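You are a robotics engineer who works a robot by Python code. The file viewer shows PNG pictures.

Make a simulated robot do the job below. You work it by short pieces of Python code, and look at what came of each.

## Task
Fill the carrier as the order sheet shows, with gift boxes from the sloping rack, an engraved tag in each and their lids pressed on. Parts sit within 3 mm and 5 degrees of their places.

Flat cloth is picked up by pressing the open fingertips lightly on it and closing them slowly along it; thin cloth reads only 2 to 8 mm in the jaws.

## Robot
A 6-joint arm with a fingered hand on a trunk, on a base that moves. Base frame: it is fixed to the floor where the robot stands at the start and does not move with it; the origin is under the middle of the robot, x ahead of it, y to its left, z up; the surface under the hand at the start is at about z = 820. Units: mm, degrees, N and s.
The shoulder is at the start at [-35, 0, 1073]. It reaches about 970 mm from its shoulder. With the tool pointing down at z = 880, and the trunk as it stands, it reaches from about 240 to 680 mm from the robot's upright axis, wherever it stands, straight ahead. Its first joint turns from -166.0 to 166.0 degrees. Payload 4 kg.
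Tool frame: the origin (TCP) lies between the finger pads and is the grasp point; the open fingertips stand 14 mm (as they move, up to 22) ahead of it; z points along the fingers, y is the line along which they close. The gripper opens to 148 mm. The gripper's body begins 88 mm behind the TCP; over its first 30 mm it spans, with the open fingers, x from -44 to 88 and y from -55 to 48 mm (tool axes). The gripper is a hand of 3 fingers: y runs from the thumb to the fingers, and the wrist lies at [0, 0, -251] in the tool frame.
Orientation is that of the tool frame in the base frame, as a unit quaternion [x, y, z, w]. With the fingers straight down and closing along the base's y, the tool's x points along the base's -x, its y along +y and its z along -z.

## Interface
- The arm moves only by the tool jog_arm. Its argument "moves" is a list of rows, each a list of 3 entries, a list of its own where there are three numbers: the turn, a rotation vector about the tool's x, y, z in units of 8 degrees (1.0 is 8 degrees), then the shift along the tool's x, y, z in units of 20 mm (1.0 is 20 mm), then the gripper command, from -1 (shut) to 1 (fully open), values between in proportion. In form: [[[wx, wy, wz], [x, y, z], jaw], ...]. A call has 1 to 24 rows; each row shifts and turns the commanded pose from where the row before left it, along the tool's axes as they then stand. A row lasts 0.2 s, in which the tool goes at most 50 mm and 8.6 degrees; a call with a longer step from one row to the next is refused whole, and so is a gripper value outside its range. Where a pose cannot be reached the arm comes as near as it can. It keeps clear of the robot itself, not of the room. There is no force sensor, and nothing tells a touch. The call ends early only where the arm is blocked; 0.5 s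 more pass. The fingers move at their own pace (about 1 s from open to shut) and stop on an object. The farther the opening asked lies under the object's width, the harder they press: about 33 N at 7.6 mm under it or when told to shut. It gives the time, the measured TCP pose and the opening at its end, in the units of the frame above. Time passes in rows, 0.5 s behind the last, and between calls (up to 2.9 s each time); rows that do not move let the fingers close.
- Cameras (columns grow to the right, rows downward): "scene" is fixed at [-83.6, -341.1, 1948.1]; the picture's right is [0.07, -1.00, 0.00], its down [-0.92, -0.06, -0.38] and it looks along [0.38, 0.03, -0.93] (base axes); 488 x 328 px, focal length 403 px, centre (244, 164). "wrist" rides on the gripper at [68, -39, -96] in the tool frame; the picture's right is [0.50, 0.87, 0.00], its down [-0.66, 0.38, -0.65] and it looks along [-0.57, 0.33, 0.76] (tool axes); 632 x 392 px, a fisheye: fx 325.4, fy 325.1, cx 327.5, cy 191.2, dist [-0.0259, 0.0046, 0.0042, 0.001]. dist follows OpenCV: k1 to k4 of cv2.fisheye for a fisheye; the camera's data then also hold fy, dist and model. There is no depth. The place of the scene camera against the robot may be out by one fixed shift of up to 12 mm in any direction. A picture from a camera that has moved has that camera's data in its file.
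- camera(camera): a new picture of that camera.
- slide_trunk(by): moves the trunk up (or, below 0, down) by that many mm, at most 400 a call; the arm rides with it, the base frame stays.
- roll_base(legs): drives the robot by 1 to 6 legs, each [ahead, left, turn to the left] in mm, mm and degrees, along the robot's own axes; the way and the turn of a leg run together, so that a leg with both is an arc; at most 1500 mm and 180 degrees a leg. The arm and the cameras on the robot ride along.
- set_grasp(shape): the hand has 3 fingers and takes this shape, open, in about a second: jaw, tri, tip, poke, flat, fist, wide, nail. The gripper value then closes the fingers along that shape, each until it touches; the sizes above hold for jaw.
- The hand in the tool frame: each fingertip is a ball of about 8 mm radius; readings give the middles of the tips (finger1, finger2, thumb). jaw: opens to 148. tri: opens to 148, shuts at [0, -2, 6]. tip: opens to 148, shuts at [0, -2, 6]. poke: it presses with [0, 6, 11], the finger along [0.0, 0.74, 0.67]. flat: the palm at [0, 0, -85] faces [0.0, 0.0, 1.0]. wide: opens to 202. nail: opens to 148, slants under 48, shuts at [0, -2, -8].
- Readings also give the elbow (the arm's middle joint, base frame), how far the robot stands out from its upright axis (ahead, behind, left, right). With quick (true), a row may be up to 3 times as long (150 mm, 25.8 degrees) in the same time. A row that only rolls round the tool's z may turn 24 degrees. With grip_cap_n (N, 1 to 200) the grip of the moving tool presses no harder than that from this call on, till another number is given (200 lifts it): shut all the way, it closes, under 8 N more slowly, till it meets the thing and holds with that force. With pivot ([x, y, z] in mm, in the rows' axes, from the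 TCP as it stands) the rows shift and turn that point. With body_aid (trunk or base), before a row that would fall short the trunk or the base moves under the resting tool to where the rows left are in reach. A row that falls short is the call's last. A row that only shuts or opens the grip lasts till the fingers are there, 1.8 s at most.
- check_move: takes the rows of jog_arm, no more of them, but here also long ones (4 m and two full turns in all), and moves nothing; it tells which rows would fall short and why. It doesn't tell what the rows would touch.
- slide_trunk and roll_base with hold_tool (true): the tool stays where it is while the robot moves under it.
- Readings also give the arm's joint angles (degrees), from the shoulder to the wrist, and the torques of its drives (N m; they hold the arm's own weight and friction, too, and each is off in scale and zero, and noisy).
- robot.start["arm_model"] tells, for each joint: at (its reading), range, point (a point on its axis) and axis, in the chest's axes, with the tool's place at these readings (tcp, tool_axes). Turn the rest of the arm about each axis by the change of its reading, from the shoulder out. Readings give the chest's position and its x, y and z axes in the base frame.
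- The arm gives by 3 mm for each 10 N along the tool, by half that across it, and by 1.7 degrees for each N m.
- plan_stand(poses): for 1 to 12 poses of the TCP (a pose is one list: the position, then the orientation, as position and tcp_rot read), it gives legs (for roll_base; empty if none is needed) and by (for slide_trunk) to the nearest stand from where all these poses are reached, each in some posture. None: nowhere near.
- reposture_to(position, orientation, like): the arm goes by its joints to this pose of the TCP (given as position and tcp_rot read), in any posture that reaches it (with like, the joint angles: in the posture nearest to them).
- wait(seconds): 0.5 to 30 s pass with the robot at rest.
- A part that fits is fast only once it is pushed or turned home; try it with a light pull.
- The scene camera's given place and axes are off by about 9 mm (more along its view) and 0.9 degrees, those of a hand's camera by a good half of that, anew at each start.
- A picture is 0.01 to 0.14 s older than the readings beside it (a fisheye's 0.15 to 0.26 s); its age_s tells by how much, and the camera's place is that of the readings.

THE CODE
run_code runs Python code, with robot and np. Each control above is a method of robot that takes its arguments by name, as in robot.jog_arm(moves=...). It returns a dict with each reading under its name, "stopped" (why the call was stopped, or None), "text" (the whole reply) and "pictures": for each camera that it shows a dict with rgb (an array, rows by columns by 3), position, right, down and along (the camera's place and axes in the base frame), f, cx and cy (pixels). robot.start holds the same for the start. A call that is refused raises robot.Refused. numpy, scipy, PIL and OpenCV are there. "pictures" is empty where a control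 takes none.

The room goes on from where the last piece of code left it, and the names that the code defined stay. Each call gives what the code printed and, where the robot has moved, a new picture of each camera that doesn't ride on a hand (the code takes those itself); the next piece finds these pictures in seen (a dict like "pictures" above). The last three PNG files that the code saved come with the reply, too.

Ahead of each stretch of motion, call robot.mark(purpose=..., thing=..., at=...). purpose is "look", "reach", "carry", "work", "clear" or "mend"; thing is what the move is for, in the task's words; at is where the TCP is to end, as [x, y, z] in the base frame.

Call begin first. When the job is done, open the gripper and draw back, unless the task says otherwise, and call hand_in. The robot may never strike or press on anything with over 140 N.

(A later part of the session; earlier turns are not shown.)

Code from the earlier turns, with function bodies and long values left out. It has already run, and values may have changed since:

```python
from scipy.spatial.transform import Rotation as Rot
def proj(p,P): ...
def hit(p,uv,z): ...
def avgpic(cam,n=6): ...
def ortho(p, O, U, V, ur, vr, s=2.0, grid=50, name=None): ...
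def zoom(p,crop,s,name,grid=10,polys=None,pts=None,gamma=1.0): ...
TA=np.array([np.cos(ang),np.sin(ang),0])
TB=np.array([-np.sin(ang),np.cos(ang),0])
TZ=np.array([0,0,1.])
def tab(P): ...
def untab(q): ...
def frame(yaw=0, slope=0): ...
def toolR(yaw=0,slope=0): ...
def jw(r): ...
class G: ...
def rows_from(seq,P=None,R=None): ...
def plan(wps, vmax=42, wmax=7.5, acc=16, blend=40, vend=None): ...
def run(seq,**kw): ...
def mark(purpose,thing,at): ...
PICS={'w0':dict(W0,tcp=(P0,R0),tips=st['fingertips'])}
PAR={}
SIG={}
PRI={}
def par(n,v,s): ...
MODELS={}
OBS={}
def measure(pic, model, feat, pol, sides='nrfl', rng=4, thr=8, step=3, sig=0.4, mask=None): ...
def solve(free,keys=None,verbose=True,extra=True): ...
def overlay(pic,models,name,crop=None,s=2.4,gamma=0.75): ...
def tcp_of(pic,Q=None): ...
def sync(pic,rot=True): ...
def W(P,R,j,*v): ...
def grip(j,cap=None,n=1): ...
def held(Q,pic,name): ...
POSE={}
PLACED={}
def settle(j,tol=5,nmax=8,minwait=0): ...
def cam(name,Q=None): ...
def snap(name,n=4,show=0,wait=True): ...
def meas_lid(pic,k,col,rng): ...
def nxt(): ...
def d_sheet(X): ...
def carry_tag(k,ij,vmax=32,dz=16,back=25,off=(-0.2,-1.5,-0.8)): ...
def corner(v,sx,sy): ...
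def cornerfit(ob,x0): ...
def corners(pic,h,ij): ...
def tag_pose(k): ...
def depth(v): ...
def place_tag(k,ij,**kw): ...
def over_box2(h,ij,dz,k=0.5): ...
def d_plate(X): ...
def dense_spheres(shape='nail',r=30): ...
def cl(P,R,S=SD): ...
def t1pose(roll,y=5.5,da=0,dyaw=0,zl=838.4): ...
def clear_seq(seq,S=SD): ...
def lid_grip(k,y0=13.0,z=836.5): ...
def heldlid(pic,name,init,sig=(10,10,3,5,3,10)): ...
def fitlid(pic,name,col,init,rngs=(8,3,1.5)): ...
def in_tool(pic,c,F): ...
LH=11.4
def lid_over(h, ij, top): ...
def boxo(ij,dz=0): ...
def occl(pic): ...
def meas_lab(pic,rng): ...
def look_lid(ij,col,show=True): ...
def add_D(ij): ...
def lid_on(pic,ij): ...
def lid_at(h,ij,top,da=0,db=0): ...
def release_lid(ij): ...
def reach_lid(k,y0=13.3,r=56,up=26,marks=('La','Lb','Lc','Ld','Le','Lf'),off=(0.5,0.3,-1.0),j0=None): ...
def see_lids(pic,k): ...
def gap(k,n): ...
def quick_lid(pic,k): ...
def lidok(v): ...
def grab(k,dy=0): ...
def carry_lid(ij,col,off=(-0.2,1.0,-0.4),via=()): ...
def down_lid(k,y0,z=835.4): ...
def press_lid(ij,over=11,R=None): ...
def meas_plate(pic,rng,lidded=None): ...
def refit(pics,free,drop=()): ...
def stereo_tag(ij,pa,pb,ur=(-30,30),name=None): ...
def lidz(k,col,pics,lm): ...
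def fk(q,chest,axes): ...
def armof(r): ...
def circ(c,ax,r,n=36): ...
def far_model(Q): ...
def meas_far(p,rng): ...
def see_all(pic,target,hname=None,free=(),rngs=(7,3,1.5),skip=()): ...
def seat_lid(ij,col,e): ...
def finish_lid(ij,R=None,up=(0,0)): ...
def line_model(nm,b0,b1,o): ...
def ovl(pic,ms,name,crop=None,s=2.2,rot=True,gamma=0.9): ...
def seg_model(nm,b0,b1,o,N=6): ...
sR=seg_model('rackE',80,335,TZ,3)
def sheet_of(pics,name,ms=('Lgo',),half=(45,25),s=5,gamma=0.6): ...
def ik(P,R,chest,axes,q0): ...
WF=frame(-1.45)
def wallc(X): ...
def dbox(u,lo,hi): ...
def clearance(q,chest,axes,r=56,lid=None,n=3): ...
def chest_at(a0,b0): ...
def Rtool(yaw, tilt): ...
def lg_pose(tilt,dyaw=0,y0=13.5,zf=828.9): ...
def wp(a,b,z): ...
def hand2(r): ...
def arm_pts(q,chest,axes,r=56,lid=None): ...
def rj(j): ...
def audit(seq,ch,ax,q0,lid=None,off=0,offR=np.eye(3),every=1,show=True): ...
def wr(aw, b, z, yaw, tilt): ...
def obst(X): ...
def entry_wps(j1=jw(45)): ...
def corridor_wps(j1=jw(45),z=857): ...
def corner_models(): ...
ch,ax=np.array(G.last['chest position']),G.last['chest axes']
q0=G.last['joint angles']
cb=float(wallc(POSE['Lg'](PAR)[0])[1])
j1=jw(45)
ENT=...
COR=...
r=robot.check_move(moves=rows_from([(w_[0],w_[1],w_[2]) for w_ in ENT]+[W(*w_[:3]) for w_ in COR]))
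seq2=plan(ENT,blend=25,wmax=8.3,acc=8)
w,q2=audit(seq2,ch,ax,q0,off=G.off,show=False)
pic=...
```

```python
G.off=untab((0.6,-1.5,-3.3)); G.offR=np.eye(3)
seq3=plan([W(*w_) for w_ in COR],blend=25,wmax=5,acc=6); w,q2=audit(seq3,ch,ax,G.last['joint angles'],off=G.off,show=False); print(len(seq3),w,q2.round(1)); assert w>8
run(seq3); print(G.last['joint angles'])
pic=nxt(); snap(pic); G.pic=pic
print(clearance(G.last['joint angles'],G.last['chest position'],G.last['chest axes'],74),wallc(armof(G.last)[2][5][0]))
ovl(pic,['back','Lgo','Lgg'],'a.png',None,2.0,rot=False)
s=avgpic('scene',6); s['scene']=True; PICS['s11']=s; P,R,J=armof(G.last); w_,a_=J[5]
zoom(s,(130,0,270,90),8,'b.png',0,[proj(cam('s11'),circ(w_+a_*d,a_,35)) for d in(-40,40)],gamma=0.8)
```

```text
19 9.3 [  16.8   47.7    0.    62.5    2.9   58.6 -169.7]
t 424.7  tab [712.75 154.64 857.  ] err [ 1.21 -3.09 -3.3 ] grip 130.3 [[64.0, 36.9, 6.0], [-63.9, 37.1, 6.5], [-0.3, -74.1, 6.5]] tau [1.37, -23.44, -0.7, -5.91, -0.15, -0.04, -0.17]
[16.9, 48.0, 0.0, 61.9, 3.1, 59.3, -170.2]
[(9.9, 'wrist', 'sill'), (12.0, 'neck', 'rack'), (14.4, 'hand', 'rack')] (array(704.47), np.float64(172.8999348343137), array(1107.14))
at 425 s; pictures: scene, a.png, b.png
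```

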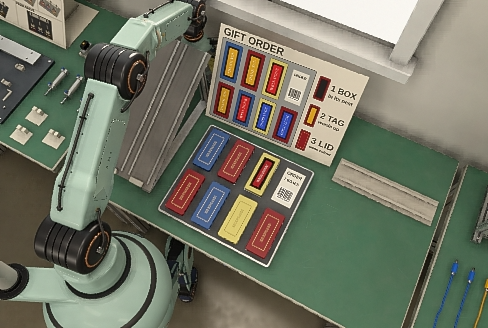

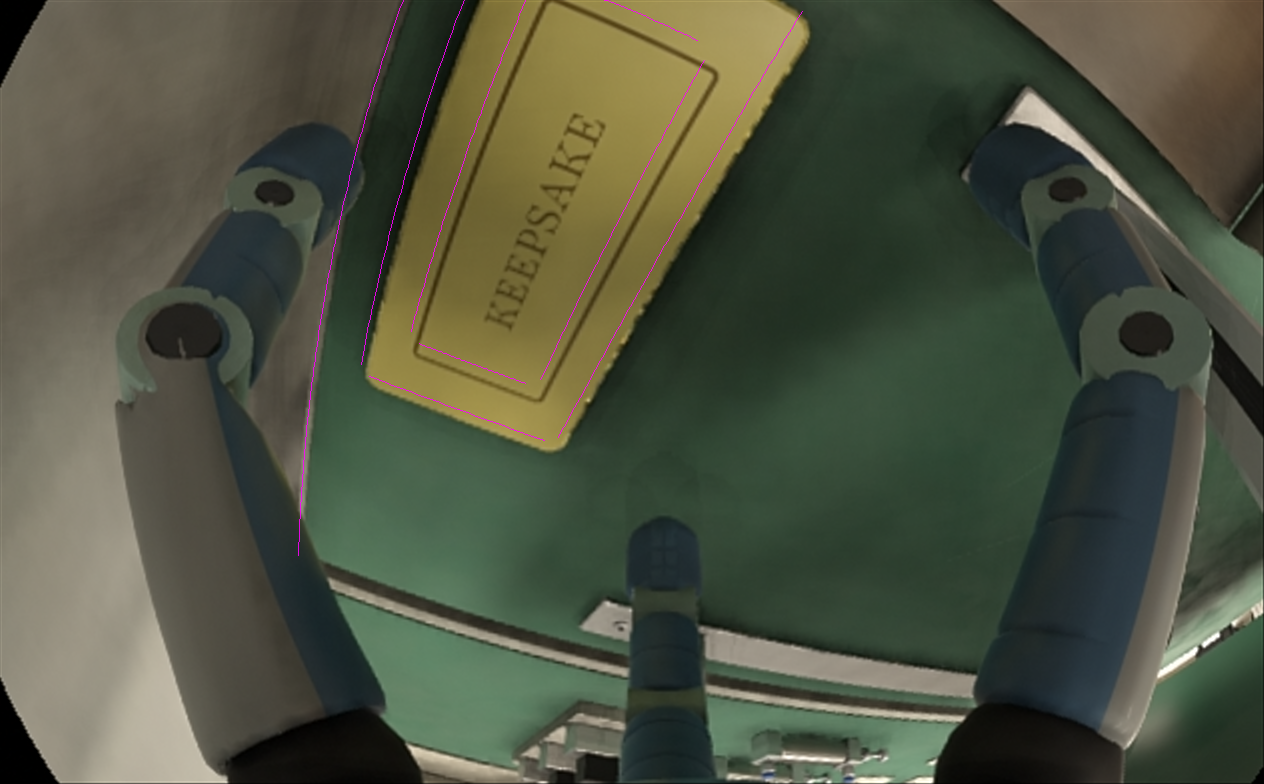

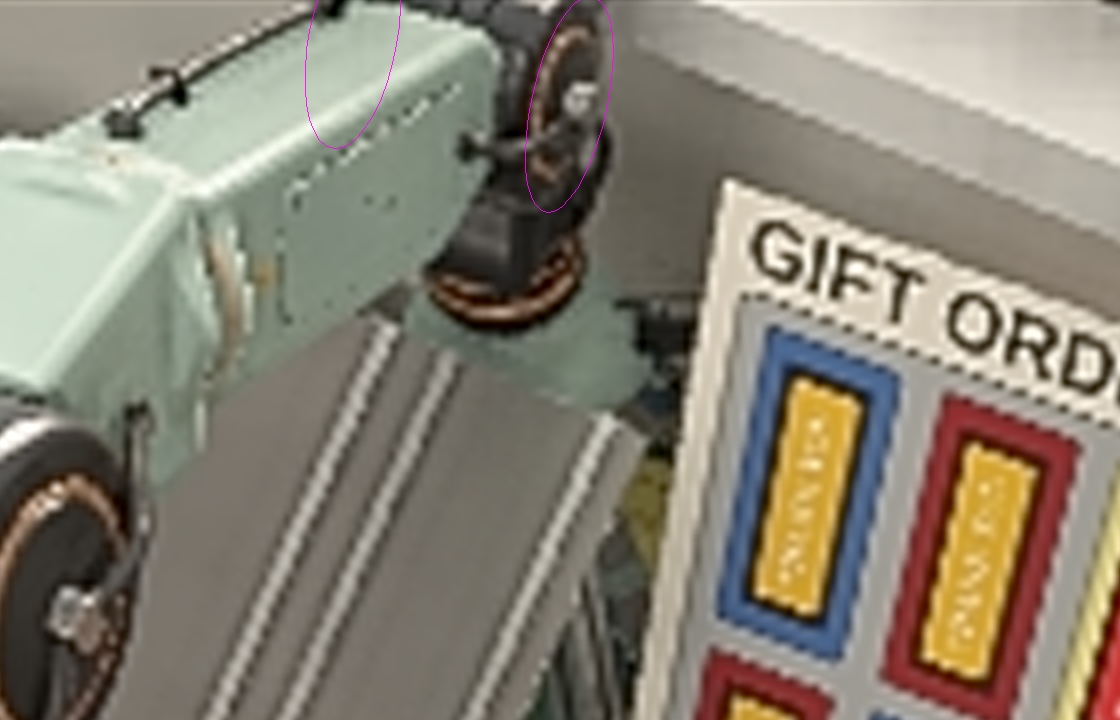

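```python
pic=G.pic; PICS[pic]['mask']=None
v0=in_tool(pic,*POSE['Lg'](PAR)); print(v0)
heldlid(pic,'q3',v0,sig=(10,10,3,1,1,10))
for rng in(14,6,3,1.5):
    meas_lid(pic,'q3','Y',rng); solve(['q3'],[(pic,'q3g')],extra=False,verbose=rng<2)
cc,FF=held(PAR,pic,'q3'); print('lid by readings',tab(cc),wallc(cc),Rot.from_matrix(FF@frame(0).T).as_rotvec(degrees=True))
keepb=PAR['back'].copy(); SIG['back']=np.array([5,.01,2])
for rng in(4,1.5):
    measure(pic,'back','grn',1,sides='GH',rng=rng,thr=4,step=4); solve(['back'],[(pic,'back')],extra=False,verbose=rng<2)
print('was',keepb)
P,R=tcp_of(pic); print([np.round(wallc(hit(cam(pic),np.array(uv,float),823)),1) for uv in((514,43.5),(481,88))],'tips',[np.round(wallc(P+R@np.array(t)),1) for t in G.last['fingertips']])
ovl(pic,['back','q3o','q3g'],'a.png',None,2.0,rot=False)
```

```text
[ -0.91 -32.07  27.78  -1.45   0.13  -4.16]
q3 [ -4.46 -28.94  26.99  -1.38   0.29  -3.42] +- [0.1  0.05 0.27 0.56 0.24 0.1 ]
n 159 median |e| 0.022872545801635825 outl 0.0
lid by readings [741.19 159.2  831.72] (array(740.72), np.float64(177.95665676860602), array(831.72)) [-0.13  0.14 88.76]
back [787.92 819.59   2.54] +- [0.27 0.01 0.27]
n 25 median |e| 0.05859216333324255 outl 0.0
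was [789.63 819.59   2.64]
[array([661.2,  95.4, 823. ]), array([661.3, 122.7, 823. ])] tips [array([670.6, 113.3, 850.8]), array([677.6, 241. , 850.7]), array([785. , 171.2, 853.3])]
at 425 s; pictures: a.png
```

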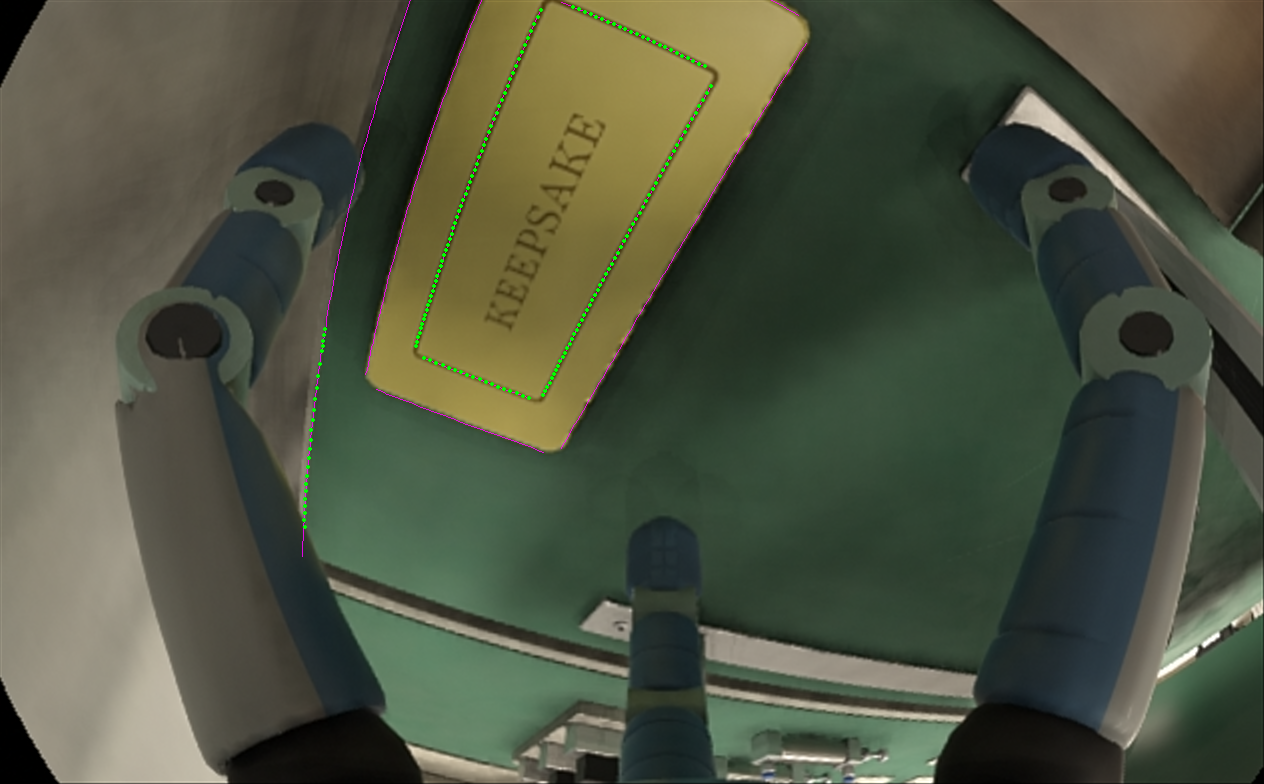

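```python
PAR['back'][:]=keepb
Pd=G.P+WF[:,1]*4.6-TZ*21.2
seq=plan([(G.P+WF[:,1]*4.6-TZ*9,G.R,G.j),(Pd,G.R,G.j,4)],vmax=6,acc=6,blend=3)
run(seq); print(G.last['joint angles'])
pic=nxt(); snap(pic); PICS[pic]['mask']=None; h='h'+pic[1:]; fitlid(pic,h,'Y',PAR['q3']+[4.5,0,-21,0,0,0]); G.h=h
v=PAR[h]; ok=abs(v[0])<3.5 and 4<v[2]<7.2; print(ok)
if ok:
    grip(jw(36),cap=15); pic=nxt(); snap(pic); G.pic=pic; print(G.last['grip_width'],G.last['fingertips'])
zoom(PICS[pic],(60,0,600,330),2.4,'a.png',0,gamma=0.7)
```

```text
t 426.7  tab [712.21 160.4  835.6 ] err [ 0.55 -1.92 -3.5 ] grip 130.3 [[64.0, 36.9, 6.0], [-63.9, 37.1, 6.5], [-0.3, -74.1, 6.5]] tau [1.2, -24.32, -0.47, -5.45, -0.14, -0.16, -0.14]
[16.4, 49.9, 0.0, 61.9, 3.0, 57.4, -169.7]
h149 [  0.36 -29.55   5.4   -1.32   0.29  -3.42] +- [0.07 0.05 0.2  0.56 0.19 0.09]
n 179 median |e| 0.026233560899234478 outl 0.0
[('n', 25), ('r', 67), ('f', 21), ('l', 66)]
True
t 428.7  tab [712.12 160.36 836.1 ] err [ 0.46 -1.96 -3.  ] grip 75.3 [[33.2, 20.1, 6.3], [-32.8, 19.6, 6.4], [0.6, -51.6, 6.6]] tau [0.95, -23.42, -0.61, -5.95, -0.15, -0.13, -0.1]
65.8 [[17.0, 18.0, 2.2], [-16.9, 18.6, 2.4], [-0.1, -50.8, 5.8]]
at 429 s; pictures: scene, a.png
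```

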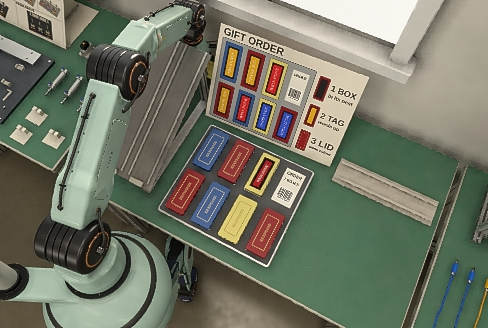

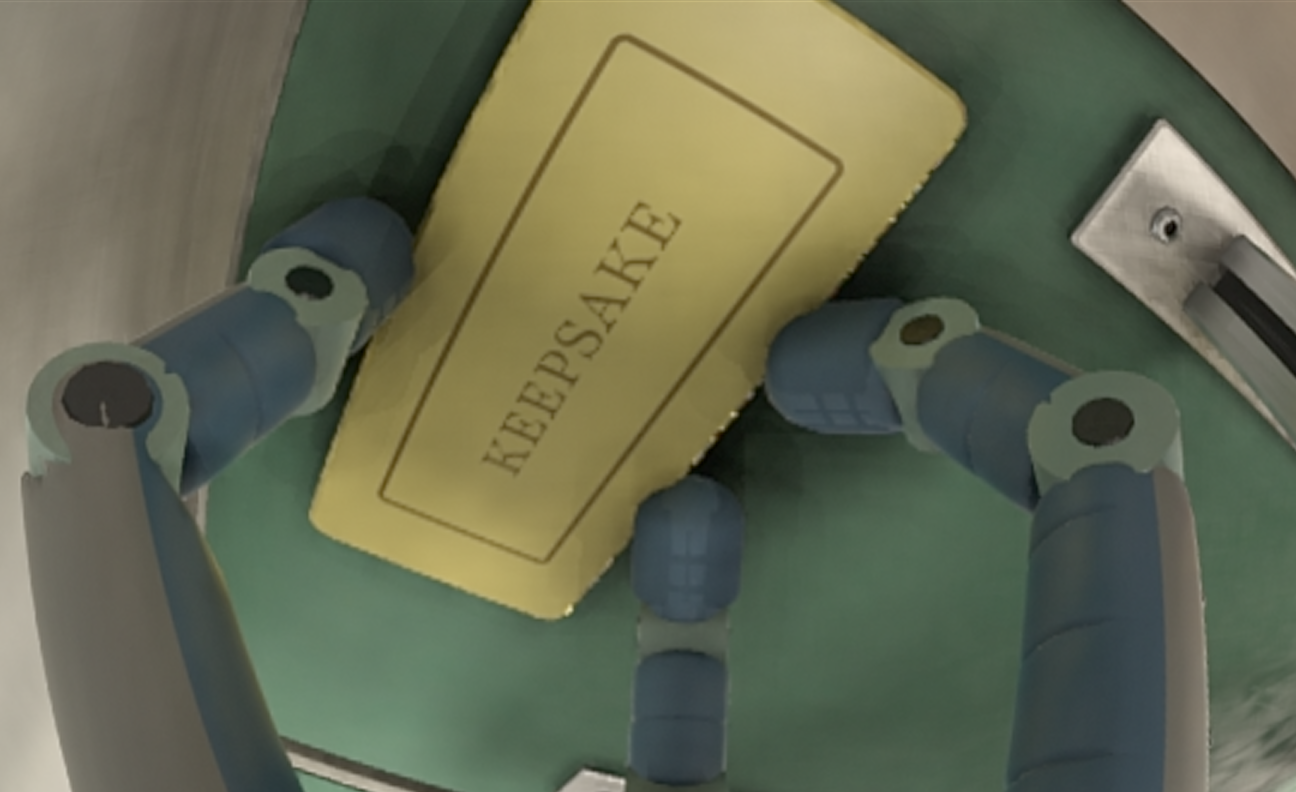

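```python
h='h'+pic[1:]; fitlid(pic,h,'Y',np.array([0.5,-15,4.8,-1.3,0.2,0]),(10,4,1.5)); G.h=h; v0=PAR[h].copy()
mark('carry','yellow lid',POSE['P02'](PAR)[0]+TZ*6)
run([(G.P+TZ*d,G.R,G.j) for d in(2.5,7,13,17)])
pic=nxt(); snap(pic); G.pic=pic; h='h'+pic[1:]; fitlid(pic,h,'Y',v0); G.h=h
print('grip',G.last['grip_width'],G.last['fingertips'],PAR[h]-v0,G.last['joint angles'])
overlay(pic,[h+'g',h+'o'],'a.png',(60,0,600,330),2.2)
```

```text
h150 [  0.07 -15.57   5.39  -0.73   0.36   0.15] +- [0.08 0.06 0.25 0.5  0.23 0.09]
n 182 median |e| 0.030684604888050325 outl 0.0
[('n', 30), ('r', 68), ('f', 20), ('l', 64)]
t 430.3  tab [710.98 159.97 852.  ] err [-0.68 -2.35 -4.1 ] grip 64.5 [[16.2, 17.8, 2.4], [-16.3, 18.7, 2.0], [-0.1, -50.8, 5.8]] tau [1.26, -24.43, -0.59, -6.4, -0.15, -0.02, -0.14]
h151 [  0.06 -15.11   6.99   2.67   0.45   0.13] +- [0.09 0.06 0.28 0.48 0.25 0.1 ]
n 179 median |e| 0.03314811913550183 outl 0.0
[('n', 29), ('r', 67), ('f', 20), ('l', 63)]
grip 64.5 [[16.2, 17.8, 2.4], [-16.3, 18.7, 2.0], [-0.1, -50.8, 5.8]] [-0.01  0.46  1.6   3.4   0.09 -0.02] [16.4, 48.4, 0.0, 61.8, 2.9, 59.0, -169.7]
at 431 s; pictures: scene, a.png
```

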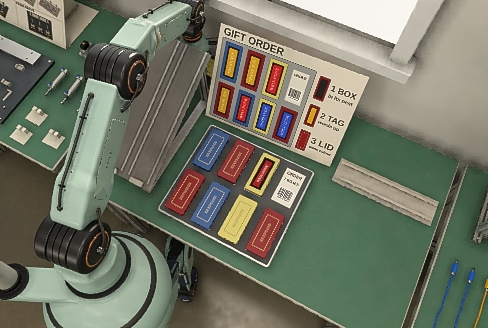

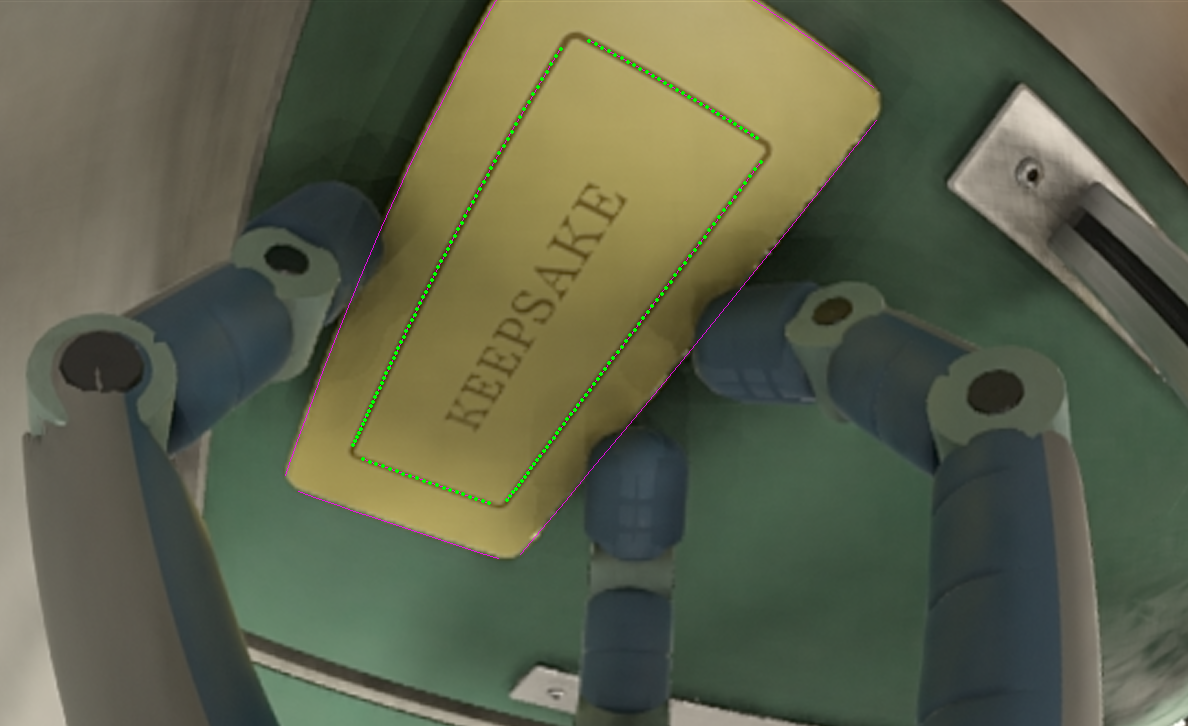

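```python
mark('mend','yellow lid',G.P-TZ*18-WF[:,0]*3)
P0=G.P.copy(); j0=G.j
seq=[(P0-TZ*d-WF[:,0]*a,G.R,j0) for d,a in((3,2),(8,4),(12.5,4),(15.5,4))]
seq+=[(seq[-1][0],G.R,jw(47)),(seq[-1][0],G.R,jw(56))]
run(seq); settle(jw(56),minwait=0.4)
pic=nxt(); snap(pic,wait=False); G.pic=pic; h='h'+pic[1:]; fitlid(pic,h,'Y',v0+[0,0,1,0,0,0]); G.h=h
print('grip',G.last['grip_width'],G.last['fingertips'],clearance(G.last['joint angles'],G.last['chest position'],G.last['chest axes'],56))
overlay(pic,[h+'g',h+'o'],'a.png',(60,0,600,330),2.2)
```

```text
t 432.9  tab [708.01 160.53 838.3 ] err [ 0.35 -1.89 -2.3 ] grip 95.7 [[48.3, 28.4, 6.4], [-48.3, 28.1, 6.1], [0.3, -57.3, 6.2]] tau [1.26, -23.99, -0.62, -5.6, -0.15, -0.08, -0.13]
  t 433.4 94.9 [[48.3, 28.4, 6.4], [-48.3, 28.1, 6.1], [1.0, -55.8, 6.3]] dz -2.3
h152 [  0.24 -16.11   7.65  -1.44   0.35   0.06] +- [0.08 0.06 0.25 0.52 0.23 0.09]
n 180 median |e| 0.026566050967973456 outl 0.0
[('n', 29), ('r', 67), ('f', 20), ('l', 64)]
grip 94.9 [[48.3, 28.4, 6.4], [-48.3, 28.1, 6.1], [1.0, -55.8, 6.3]] [(7.5, 'neck', 'rack'), (13.9, 'wrist', 'sill'), (18.3, 'hand', 'post')]
at 433 s; pictures: scene, a.png
```

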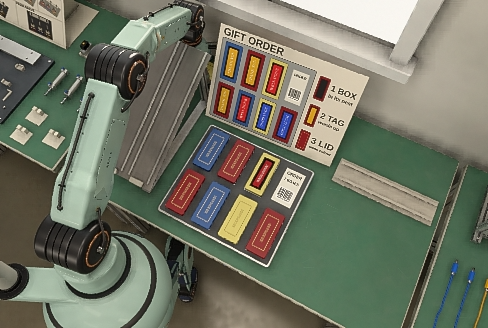

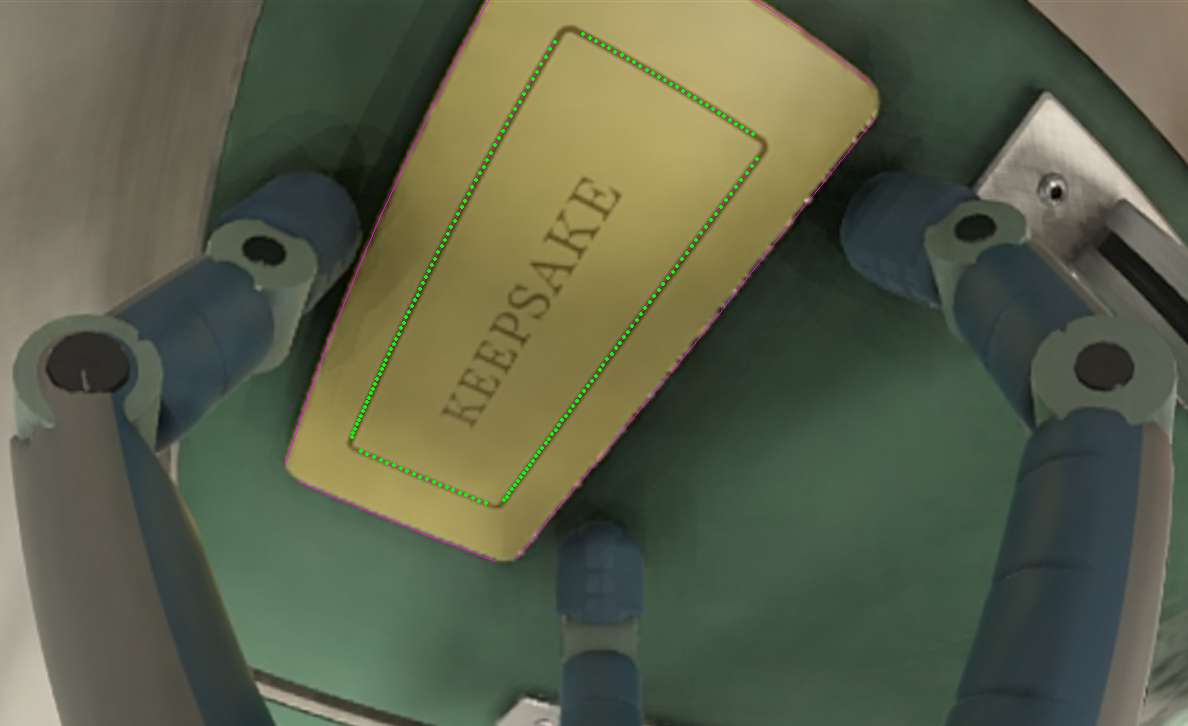

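```python
P0=G.P.copy(); Pd=P0+WF[:,0]*3.5-TZ*4.1
run([(P0+WF[:,0]*2.5-TZ*1.5,G.R,G.j),(Pd,G.R,G.j),(Pd,G.R,G.j),(Pd,G.R,jw(38))],grip_cap_n=15)
pic=nxt(); snap(pic); G.pic=pic; h='h'+pic[1:]; fitlid(pic,h,'Y',np.array([0.3,-13,3.6,-1.4,0.3,0])); G.h=h; v0=PAR[h].copy()
print('grip',G.last['grip_width'],G.last['fingertips'])
if lidok(v0):
    mark('carry','yellow lid',POSE['P02'](PAR)[0]+TZ*6)
    run([(G.P+TZ*d,G.R,G.j) for d in(2.5,7,13,18)])
    pic=nxt(); snap(pic); G.pic=pic; h='h'+pic[1:]; fitlid(pic,h,'Y',v0); G.h=h
    print('grip',G.last['grip_width'],G.last['fingertips'],PAR[h]-v0,G.last['joint angles'])
overlay(pic,[h+'g',h+'o'],'a.png',(60,0,600,330),2.2)
```

```text
t 435.0  tab [710.42 159.51 836.2 ] err [-0.74 -2.83 -0.3 ] grip 73.9 [[34.9, 23.6, 5.5], [-36.9, 23.9, 4.7], [-0.2, -47.7, 6.0]] tau [0.69, -22.67, -0.51, -5.29, 0.07, -0.25, -0.17]
h153 [  0.21 -10.89   4.    -1.72   0.35   0.22] +- [0.09 0.07 0.26 0.49 0.24 0.1 ]
n 182 median |e| 0.0313174257012795 outl 0.0
[('n', 30), ('r', 68), ('f', 20), ('l', 64)]
grip 67.9 [[25.7, 21.9, 4.0], [-26.5, 22.2, 4.0], [-0.2, -47.7, 6.0]]
t 436.7  tab [711.82 159.79 852.1 ] err [ 0.66 -2.54 -2.4 ] grip 70.8 [[28.4, 19.4, 4.1], [-29.4, 20.1, 4.1], [0.5, -49.2, 6.7]] tau [1.11, -23.76, -0.45, -5.99, -0.14, -0.02, -0.14]
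h154 [  1.08 -13.66   4.95  -1.13   1.49  -1.07] +- [0.09 0.06 0.25 0.49 0.22 0.09]
n 176 median |e| 0.029414626592359425 outl 0.0
[('n', 30), ('r', 67), ('f', 20), ('l', 59)]
grip 70.8 [[28.4, 19.4, 4.1], [-29.4, 20.1, 4.1], [0.5, -49.2, 6.7]] [ 0.87 -2.77  0.94  0.58  1.14 -1.29] [16.5, 48.2, 0.0, 62.2, 3.0, 58.8, -169.7]
at 437 s; pictures: scene, a.png
```

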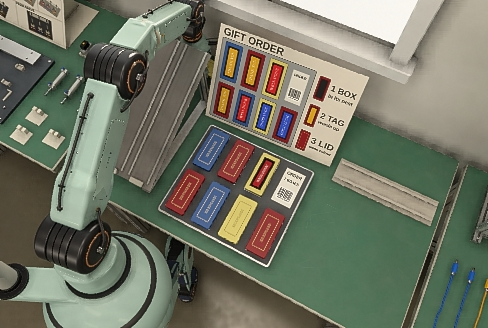

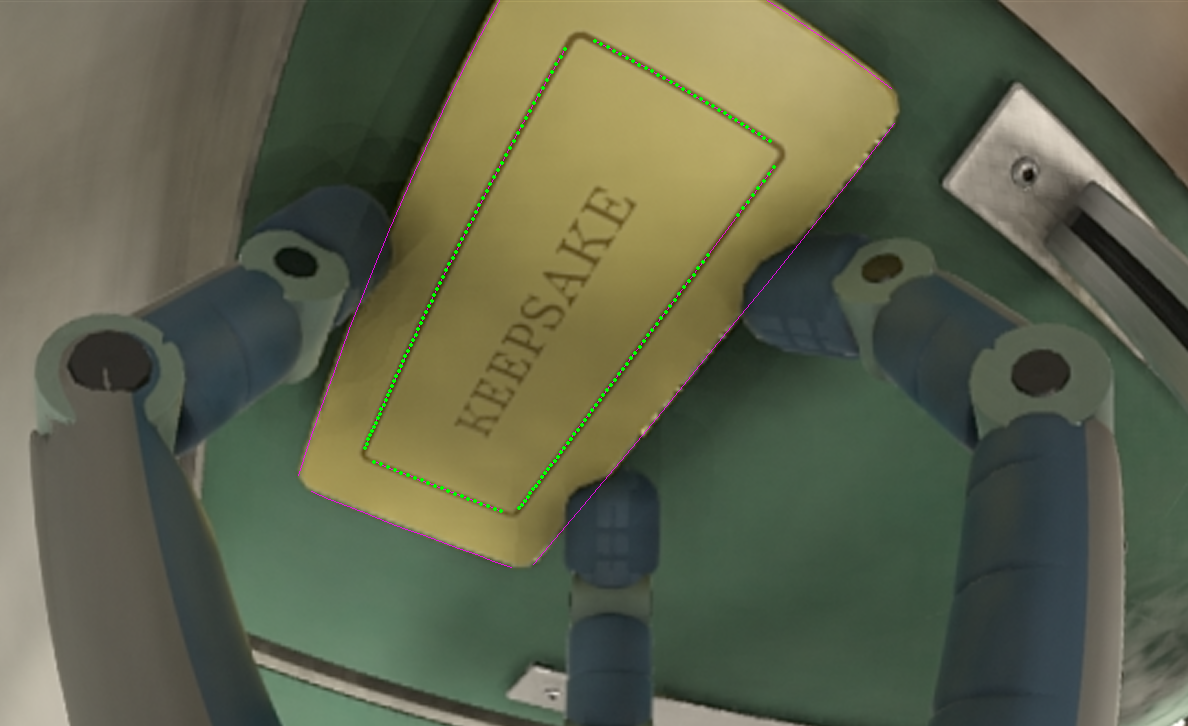

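```python
ij=(0,2); j=G.j; G.off=untab((2.0,-3.0,-3.0)); G.offR=np.eye(3)
OUT=[W(*wr(700,225,857,87,4),j,12),W(*wr(697,275,859,89,6.3),j,16),W(*wr(692,345,861,92,9),j,16),W(*wr(681,407,864,96,11),j,14),W(*wr(650,448,884,100,13),j,16),W(*wr(612,460,938,104,13),j,18),W(*wr(586,460,1015,100,13),j,20),W(*wr(560,440,1062,88,9),j,22)]
G.off=untab((0.3,-1.0,-1.5)); v=PAR[G.h].copy(); Ph,Rh=lid_over(v,ij,LH+5.0)
OVER=[(untab([520,200,1052]),Rtool(50,3),j,30),(untab([480,10,1010]),toolR(20),j,30),W(Ph+TZ*40+TB*15,Rh,j,26),W(Ph+TZ*14,Rh,j,16),W(Ph,Rh,j,8)]
seq4=plan(OUT+OVER,blend=28,wmax=7,acc=7,vmax=30)
w,q2=audit(seq4,ch,ax,G.last['joint angles'],lid=True,off=untab((2.0,-3.0,-3.0)),every=2); print(len(seq4),w)
print(robot.check_move(moves=rows_from([w_[:3] for w_ in OUT+OVER]))['text'])
```

```text
0 [713 184 852] q [  16   48   62    3   58 -169]  [(10.3, 'wrist', 'sill'), (12.2, 'neck', 'rack')]
2 [716 207 855] q [  14   49   61    2   58 -168]  [(10.9, 'wrist', 'sill'), (11.9, 'neck', 'rack')]
4 [719 232 857] q [  12   49   60    1   58 -166]  [(11.3, 'wrist', 'sill'), (11.8, 'neck', 'rack')]
6 [723 263 859] q [   9   50   57    0   58 -164]  [(11.8, 'wrist', 'sill'), (12.1, 'neck', 'rack')]
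8 [726 295 860] q [   6   51   54   -1   58 -162]  [(12.1, 'neck', 'rack'), (12.5, 'wrist', 'sill')]
10 [729 327 860] q [   4   53   50   -3   59 -160]  [(11.7, 'neck', 'rack'), (13.6, 'wrist', 'sill')]
12 [731 357 862] q [   1   55   46   -4   61 -159]  [(9.8, 'neck', 'rack'), (13.3, 'hand', 'rack')]
14 [730 385 863] q [  -1   57   41   -5   62 -158]  [(13.7, 'neck', 'rack'), (16.6, 'hand', 'rack')]
16 [724 412 868] q [  -4   58   39   -7   63 -157]  [(23.8, 'hand', 'post'), (26.4, 'hand', 'rack')]
18 [711 438 881] q [  -6   57   41   -8   63 -157]  [(30.4, 'hand', 'post'), (32.3, 'hand', 'rack')]
20 [692 453 905] q [  -8   52   45  -10   62 -157]  [(23.8, 'hand', 'post'), (24.8, 'hand', 'block')]
22 [673 458 934] q [ -10   48   50  -10   62 -157]  [(21.0, 'hand', 'post'), (34.2, 'hand', 'rack')]
24 [658 460 970] q [ -11   43   52  -10   65 -155]  [(26.0, 'hand', 'post'), (27.7, 'hand', 'rack')]
26 [ 643  459 1008] q [ -11   39   54  -10   67 -153]  [(24.9, 'lid', 'post'), (29.8, 'lid', 'rack')]
28 [ 618  449 1041] q [ -12   35   57   -9   71 -146]  [(26.4, 'lid', 'rack'), (28.5, 'lid', 'post')]
30 [ 592  419 1061] q [ -10   28   65   -7   71 -139]  [(31.4, 'lid', 'rack'), (50.7, 'lid', 'post')]
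32 [ 573  362 1058] q [  -6   21   77   -5   67 -134]  [(33.2, 'hand', 'rack'), (34.6, 'lid', 'rack')]
34 [ 553  306 1054] q [  -1   15   87   -3   64 -130]  [(30.8, 'lid', 'rack'), (37.9, 'hand', 'rack')]
36 [ 534  249 1051] q [   5   10   95   -1   61 -127]  [(32.3, 'lid', 'rack'), (43.0, 'hand', 'rack')]
38 [ 517  192 1045] q [  12    7  102    1   60 -126]  [(30.4, 'lid', 'rack'), (44.8, 'hand', 'rack')]
40 [ 507  134 1032] q [  19    5  106    3   58 -126]  [(21.4, 'lid', 'rack'), (34.4, 'lid', 'post')]
42 [ 496   77 1020] q [  27    5  109    5   56 -126]  [(15.0, 'lid', 'rack'), (31.7, 'lid', 'post')]
44 [ 486   21 1005] q [  35    7  111    7   55 -126]  [(22.6, 'lid', 'rack'), (28.1, 'hand', 'rack')]
46 [482 -25 980] q [  41    9  112    8   51 -127]  [(60.5, 'hand', 'rack'), (69.8, 'lid', 'rack')]
48 [479 -69 953] q [  46   13  113    9   47 -127]  [(82.9, 'lid', 'sheet'), (101.6, 'hand', 'rack')]
50 [ 476 -114  927] q [  51   18  112   11   43 -128]  [(77.7, 'lid', 'sheet'), (90.0, 'lid', 'sback')]
52 [ 474 -150  902] q [  55   22  110   12   41 -128]  [(67.8, 'lid', 'sback'), (68.2, 'lid', 'sheet')]
54 [ 474 -164  878] q [  56   26  109   13   38 -130]  [(47.5, 'lid', 'sback'), (56.8, 'lid', 'sheet')]
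56 [ 474 -165  865] q [  56   27  110   13   36 -130]  [(37.6, 'lid', 'sback'), (50.1, 'lid', 'sheet')]
57 9.8
every row is in reach
fingertips at the last pose, as now bent (base frame): [[338.0, -317.0, 862.0], [391.0, -342.0, 863.0], [334.0, -391.0, 862.0]]
at 437 s; pictures: scene
```

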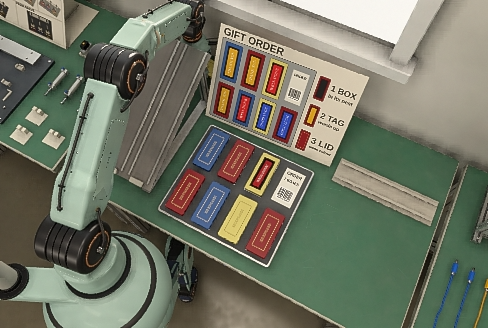

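```python
seq=plan(OUT[:4],blend=28,wmax=7,acc=6,vmax=30); w,_=audit(seq,ch,ax,G.last['joint angles'],lid=True,off=untab((2.0,-3.0,-3.0)),show=False); print(len(seq),w); assert w>8
v0=PAR[G.h].copy(); run(seq)
pic=nxt(); snap(pic); G.pic=pic; h='h'+pic[1:]; fitlid(pic,h,'Y',v0); G.h=h
print('grip',G.last['grip_width'],G.last['fingertips'],PAR[h]-v0)
overlay(pic,[h+'g',h+'o'],'a.png',None,1.8)
```

```text
18 9.4
t 441.1  tab [732.4  388.57 862.4 ] err [-0.76 -2.9  -4.6 ] grip 70.8 [[30.2, 19.9, 4.8], [-30.2, 20.3, 5.7], [0.5, -49.2, 6.7]] tau [-0.02, -26.65, -0.47, -6.32, -0.22, -0.28, -0.12]
h155 [  0.64 -13.58   5.33  -0.76   0.8   -0.47] +- [0.09 0.06 0.25 0.5  0.23 0.09]
n 181 median |e| 0.03280939462177024 outl 0.0
[('n', 30), ('r', 67), ('f', 20), ('l', 64)]
grip 70.8 [[30.2, 19.9, 4.8], [-30.2, 20.3, 5.7], [0.5, -49.2, 6.7]] [-0.44  0.08  0.38  0.37 -0.69  0.59]
at 442 s; pictures: scene, a.png
```

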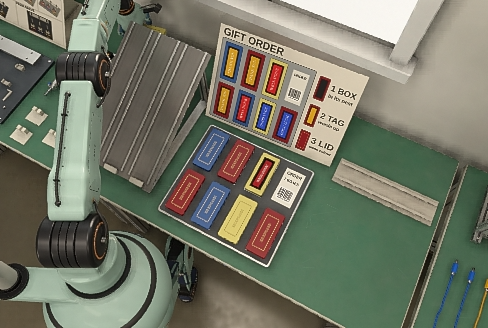

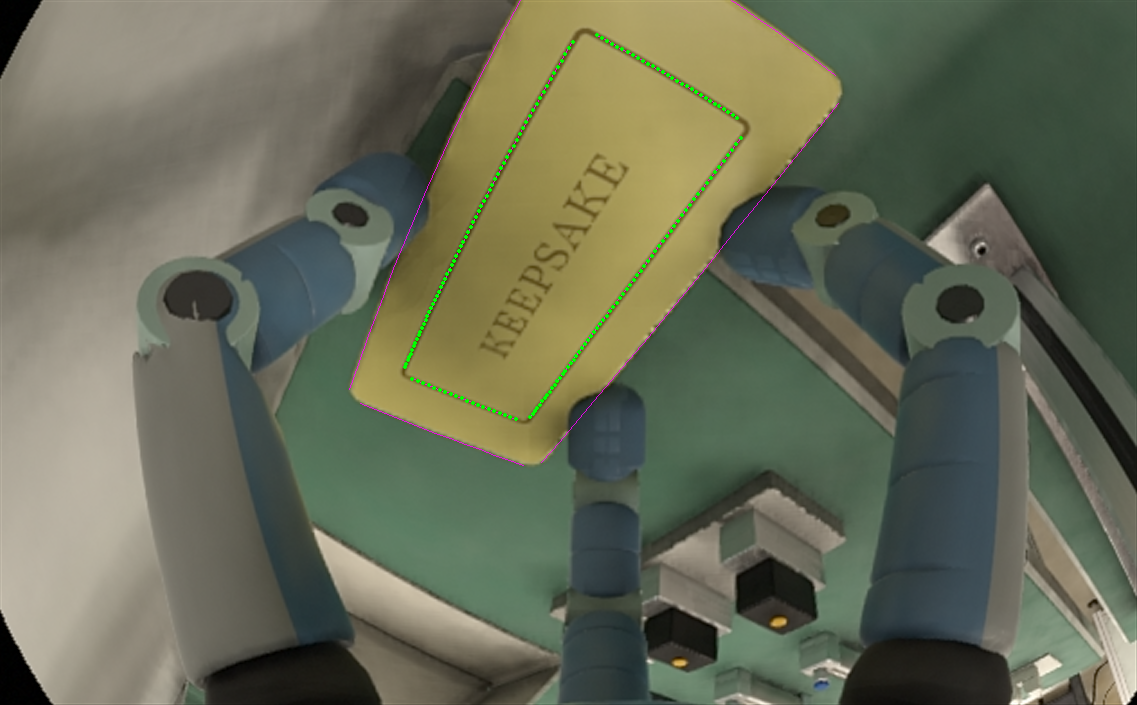

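```python
import inspect
print(G.P,G.off,G.j,G.last['joint angles'],tab(G.P))
OV2=[(OVER[0][0]+TZ*12,)+OVER[0][1:],(OVER[1][0]+TZ*10,)+OVER[1][1:]]+list(OVER[2:])
seq=plan(list(OUT[4:])+OV2,blend=28,wmax=7,acc=7,vmax=34)
print(len(seq))
w,q=audit(seq,ch,ax,G.last['joint angles'],lid=True,off=untab((2,-3,-3)),show=True,every=2)
print(w,q)
```

```text
[828.45  66.66 867.  ] [-0.12 -1.04 -1.5 ] -0.18918918918918914 [-3.0, 59.7, 0.0, 36.7, -6.0, 64.9, -157.5] [733.16 391.47 867.  ]
42
0 [726 412 866] q [  -4   59   38   -7   64 -157]  [(25.2, 'hand', 'post'), (27.1, 'wrist', 'sill')]
2 [713 435 878] q [  -6   57   40   -8   63 -157]  [(31.1, 'hand', 'post'), (31.4, 'hand', 'rack')]
4 [695 451 900] q [  -8   53   44   -9   62 -156]  [(24.8, 'hand', 'block'), (24.9, 'hand', 'post')]
6 [676 458 929] q [  -9   48   49  -10   62 -157]  [(20.9, 'hand', 'post'), (36.9, 'hand', 'rack')]
8 [660 460 964] q [ -11   44   52  -10   64 -155]  [(23.6, 'hand', 'post'), (27.6, 'hand', 'rack')]
10 [ 647  460 1001] q [ -11   40   53  -10   67 -153]  [(25.8, 'lid', 'post'), (32.0, 'lid', 'rack')]
12 [ 624  452 1035] q [ -12   36   56   -9   70 -148]  [(24.4, 'lid', 'rack'), (25.4, 'lid', 'post')]
14 [ 598  430 1060] q [ -11   30   62   -7   72 -141]  [(27.8, 'lid', 'rack'), (47.4, 'lid', 'post')]
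16 [ 577  376 1062] q [  -7   22   74   -6   68 -135]  [(35.7, 'hand', 'rack'), (37.3, 'lid', 'rack')]
18 [ 558  320 1061] q [  -2   16   84   -4   65 -131]  [(36.7, 'lid', 'rack'), (42.4, 'hand', 'rack')]
20 [ 539  264 1061] q [   3   11   92   -2   63 -128]  [(40.3, 'lid', 'rack'), (50.0, 'hand', 'rack')]
22 [ 521  208 1059] q [  10    7   99    1   62 -126]  [(42.7, 'lid', 'rack'), (56.0, 'hand', 'rack')]
24 [ 510  151 1047] q [  17    5  104    3   60 -126]  [(34.4, 'lid', 'rack'), (51.3, 'hand', 'rack')]
26 [ 499   94 1034] q [  25    4  108    5   58 -125]  [(25.3, 'lid', 'rack'), (32.4, 'lid', 'post')]
28 [ 489   37 1021] q [  33    5  110    6   57 -126]  [(26.8, 'lid', 'rack'), (36.4, 'hand', 'rack')]
30 [483 -10 998] q [  39    8  111    8   53 -126]  [(49.0, 'hand', 'rack'), (53.0, 'lid', 'rack')]
32 [480 -52 969] q [  45   11  112    9   49 -127]  [(88.0, 'lid', 'sheet'), (88.1, 'hand', 'rack')]
34 [477 -95 941] q [  49   16  112   10   45 -127]  [(81.4, 'lid', 'sheet'), (100.4, 'hand', 'sheet')]
36 [ 474 -137  913] q [  54   21  111   11   42 -127]  [(73.1, 'lid', 'sheet'), (78.1, 'lid', 'sback')]
38 [ 474 -159  888] q [  56   25  110   12   39 -129]  [(55.8, 'lid', 'sback'), (61.7, 'lid', 'sheet')]
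40 [ 474 -165  870] q [  56   27  109   13   37 -130]  [(41.3, 'lid', 'sback'), (52.8, 'lid', 'sheet')]
41 [ 474 -165  865] q [  56   27  110   13   36 -130]  [(37.6, 'lid', 'sback'), (50.1, 'lid', 'sheet')]
20.9 [  55.94   27.43    0.    109.55   13.2    36.41 -130.07]
at 442 s; pictures: none, as the robot has not moved
```

```python
OV2=[(OVER[0][0]+TZ*12,)+OVER[0][1:3]+(38,),(OVER[1][0]+TZ*10,)+OVER[1][1:3]+(36,)]+[OVER[2],OVER[3],(OVER[4][0]+TZ*3,)+OVER[4][1:]]
seq1=plan(list(OUT[4:])+OV2[:1],blend=28,wmax=7,acc=8,vmax=36)
w,q=audit(seq1,ch,ax,G.last['joint angles'],lid=True,off=untab((2,-3,-3)),show=False)
print(len(seq1),w)
assert len(seq1)<=24 and w>18
mark('carry','yellow lid',OV2[-1][0])
r=run(seq1)
pic=nxt(); snap(pic); G.pic=pic
print(pic,r['grip_width'],r['joint angles'])
zoom(PICS[pic],(0,0,632,392),1.5,'a.png',0,gamma=0.75)
```

```text
24 20.9
t 446.8  tab [ 519.71  196.86 1062.  ] err [-0.29 -3.14 -2.  ] grip 70.9 [[30.2, 19.9, 4.8], [-30.2, 20.3, 5.7], [0.5, -49.2, 6.7]] tau [0.02, -13.62, -0.65, -6.46, -0.23, -0.06, -0.12]
w156 70.9 [9.3, 6.6, 0.0, 98.4, 0.8, 63.1, -126.3]
at 447 s; pictures: scene, a.png
```

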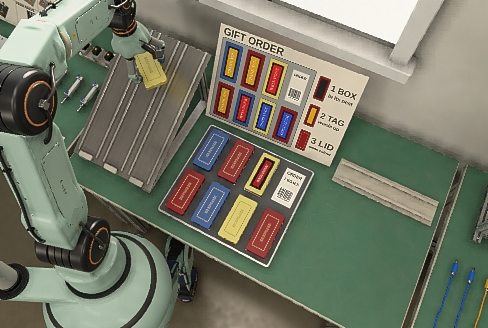

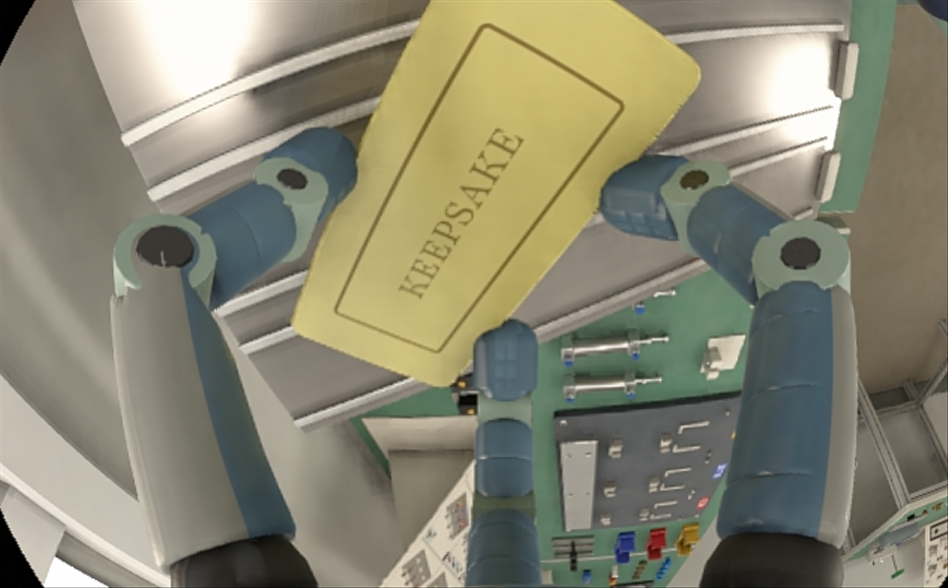

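```python
h='h'+pic[1:]; fitlid(pic,h,'Y',PAR[G.h],(5,3,1.5)); print(PAR[G.h],PAR[h]); 
assert np.abs(PAR[h]-PAR[G.h])[:3].max()<1.5
seq2=plan(OV2[1:],blend=28,wmax=7,acc=8,vmax=36)
w,q=audit(seq2,ch,ax,G.last['joint angles'],lid=True,off=untab((2,-3,-3)),show=False)
print(len(seq2),w)
assert len(seq2)<=24 and w>18
r=run(seq2)
e,rr=look_lid((0,2),'Y')
print(e,rr)
```

```text
h156 [  0.62 -13.73   5.33  -0.75   0.81  -0.43] +- [0.09 0.06 0.25 0.5  0.23 0.09]
n 181 median |e| 0.031225762083646642 outl 0.0
[('n', 30), ('r', 67), ('f', 20), ('l', 64)]
[  0.64 -13.58   5.33  -0.76   0.8   -0.47] [  0.62 -13.73   5.33  -0.75   0.81  -0.43]
20 24.3
t 451.7  tab [ 463.41 -176.23  870.4 ] err [-0.42 -2.77 -0.31] grip 70.9 [[30.2, 19.9, 4.8], [-30.2, 20.3, 5.7], [0.5, -49.2, 6.7]] tau [1.94, -17.02, -0.5, -4.26, -0.04, -0.09, -0.11]
h157 [  0.53 -13.78   5.36  -0.77   0.83  -0.41] +- [0.09 0.06 0.25 0.5  0.23 0.09]
n 181 median |e| 0.03143920285825233 outl 0.0
[('n', 30), ('r', 67), ('f', 20), ('l', 64)]
e [-0.75  0.74 -1.46 -0.06 -0.2  -0.42] {'D01g': (79, 0.1), 'D11g': (31, 0.08), 'D00g': (14, 0.09), 'lab': (70, 0.26), 'far': (11, 0.32)}
true-cmd [ 0.43 -2.48 -1.07] [-0.1   0.22 -0.04]  reading-cmd [ 0.15 -2.85 -0.61]
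held in box [ 0.7  -1.62 19.46] [-0.47 -0.44 -0.69] tcp above 24.54
grip 70.9 [[30.2, 19.9, 4.8], [-30.2, 20.3, 5.7], [0.5, -49.2, 6.7]] tau [2.33, -16.73, -0.57, -4.45, -0.15, -0.04, -0.14]
[ 0.7  -1.62 19.46] [-0.47 -0.44 -0.69]
at 452 s; pictures: scene, a.png
```

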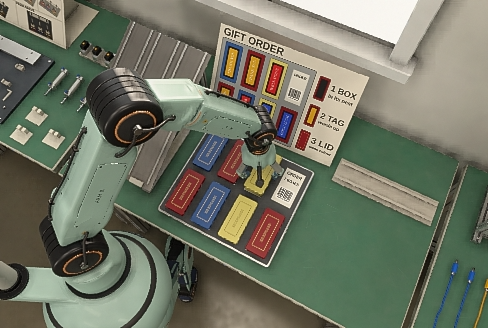

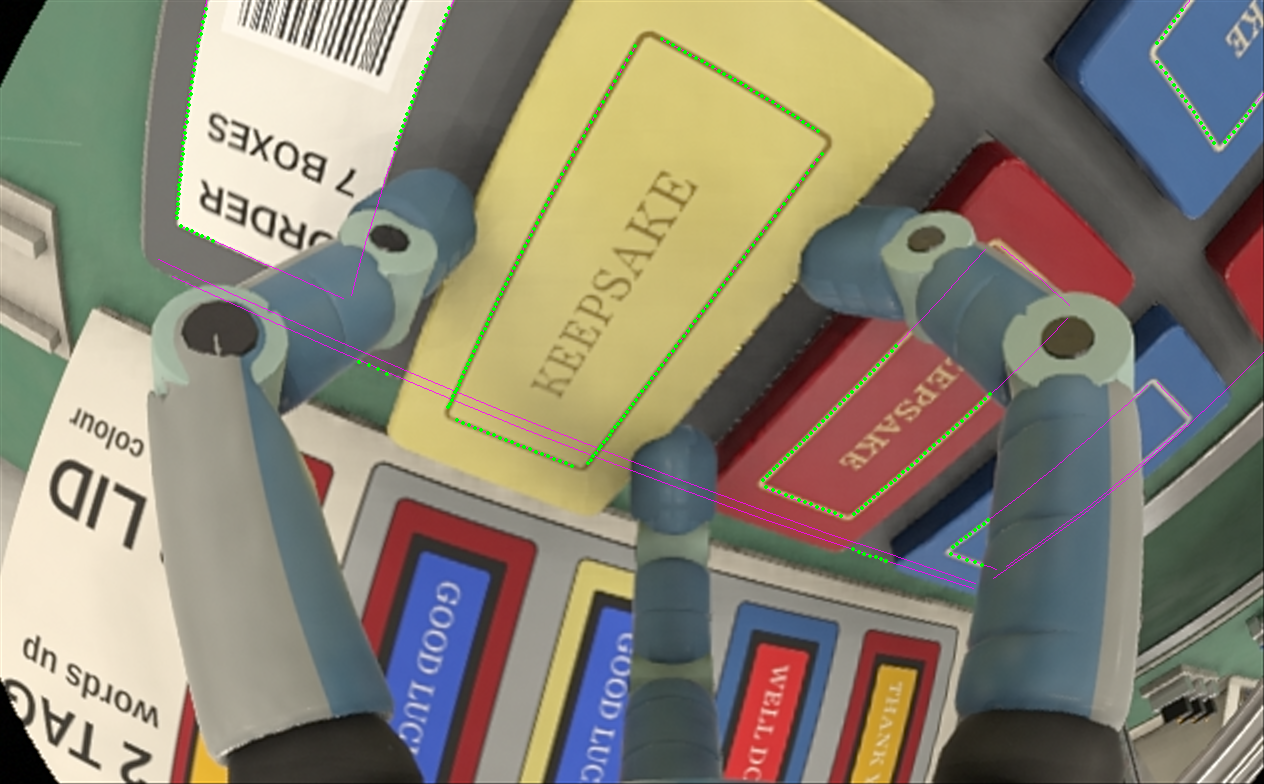

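```python
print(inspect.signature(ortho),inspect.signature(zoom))
print(list(PICS.keys())[-40:])
sc=seen['scene']['rgb']
from PIL import Image
Image.fromarray(sc[20:180,200:380]).resize((1080,960),Image.LANCZOS).save('a.png')
```

```text
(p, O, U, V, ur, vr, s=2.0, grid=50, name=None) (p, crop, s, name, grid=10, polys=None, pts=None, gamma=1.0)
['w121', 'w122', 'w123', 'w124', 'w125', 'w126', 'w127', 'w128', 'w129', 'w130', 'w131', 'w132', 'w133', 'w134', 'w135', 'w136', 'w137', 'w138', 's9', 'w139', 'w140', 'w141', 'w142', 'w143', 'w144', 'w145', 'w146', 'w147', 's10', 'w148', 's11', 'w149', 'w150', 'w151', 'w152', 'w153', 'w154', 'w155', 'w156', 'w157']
at 452 s; pictures: a.png
```

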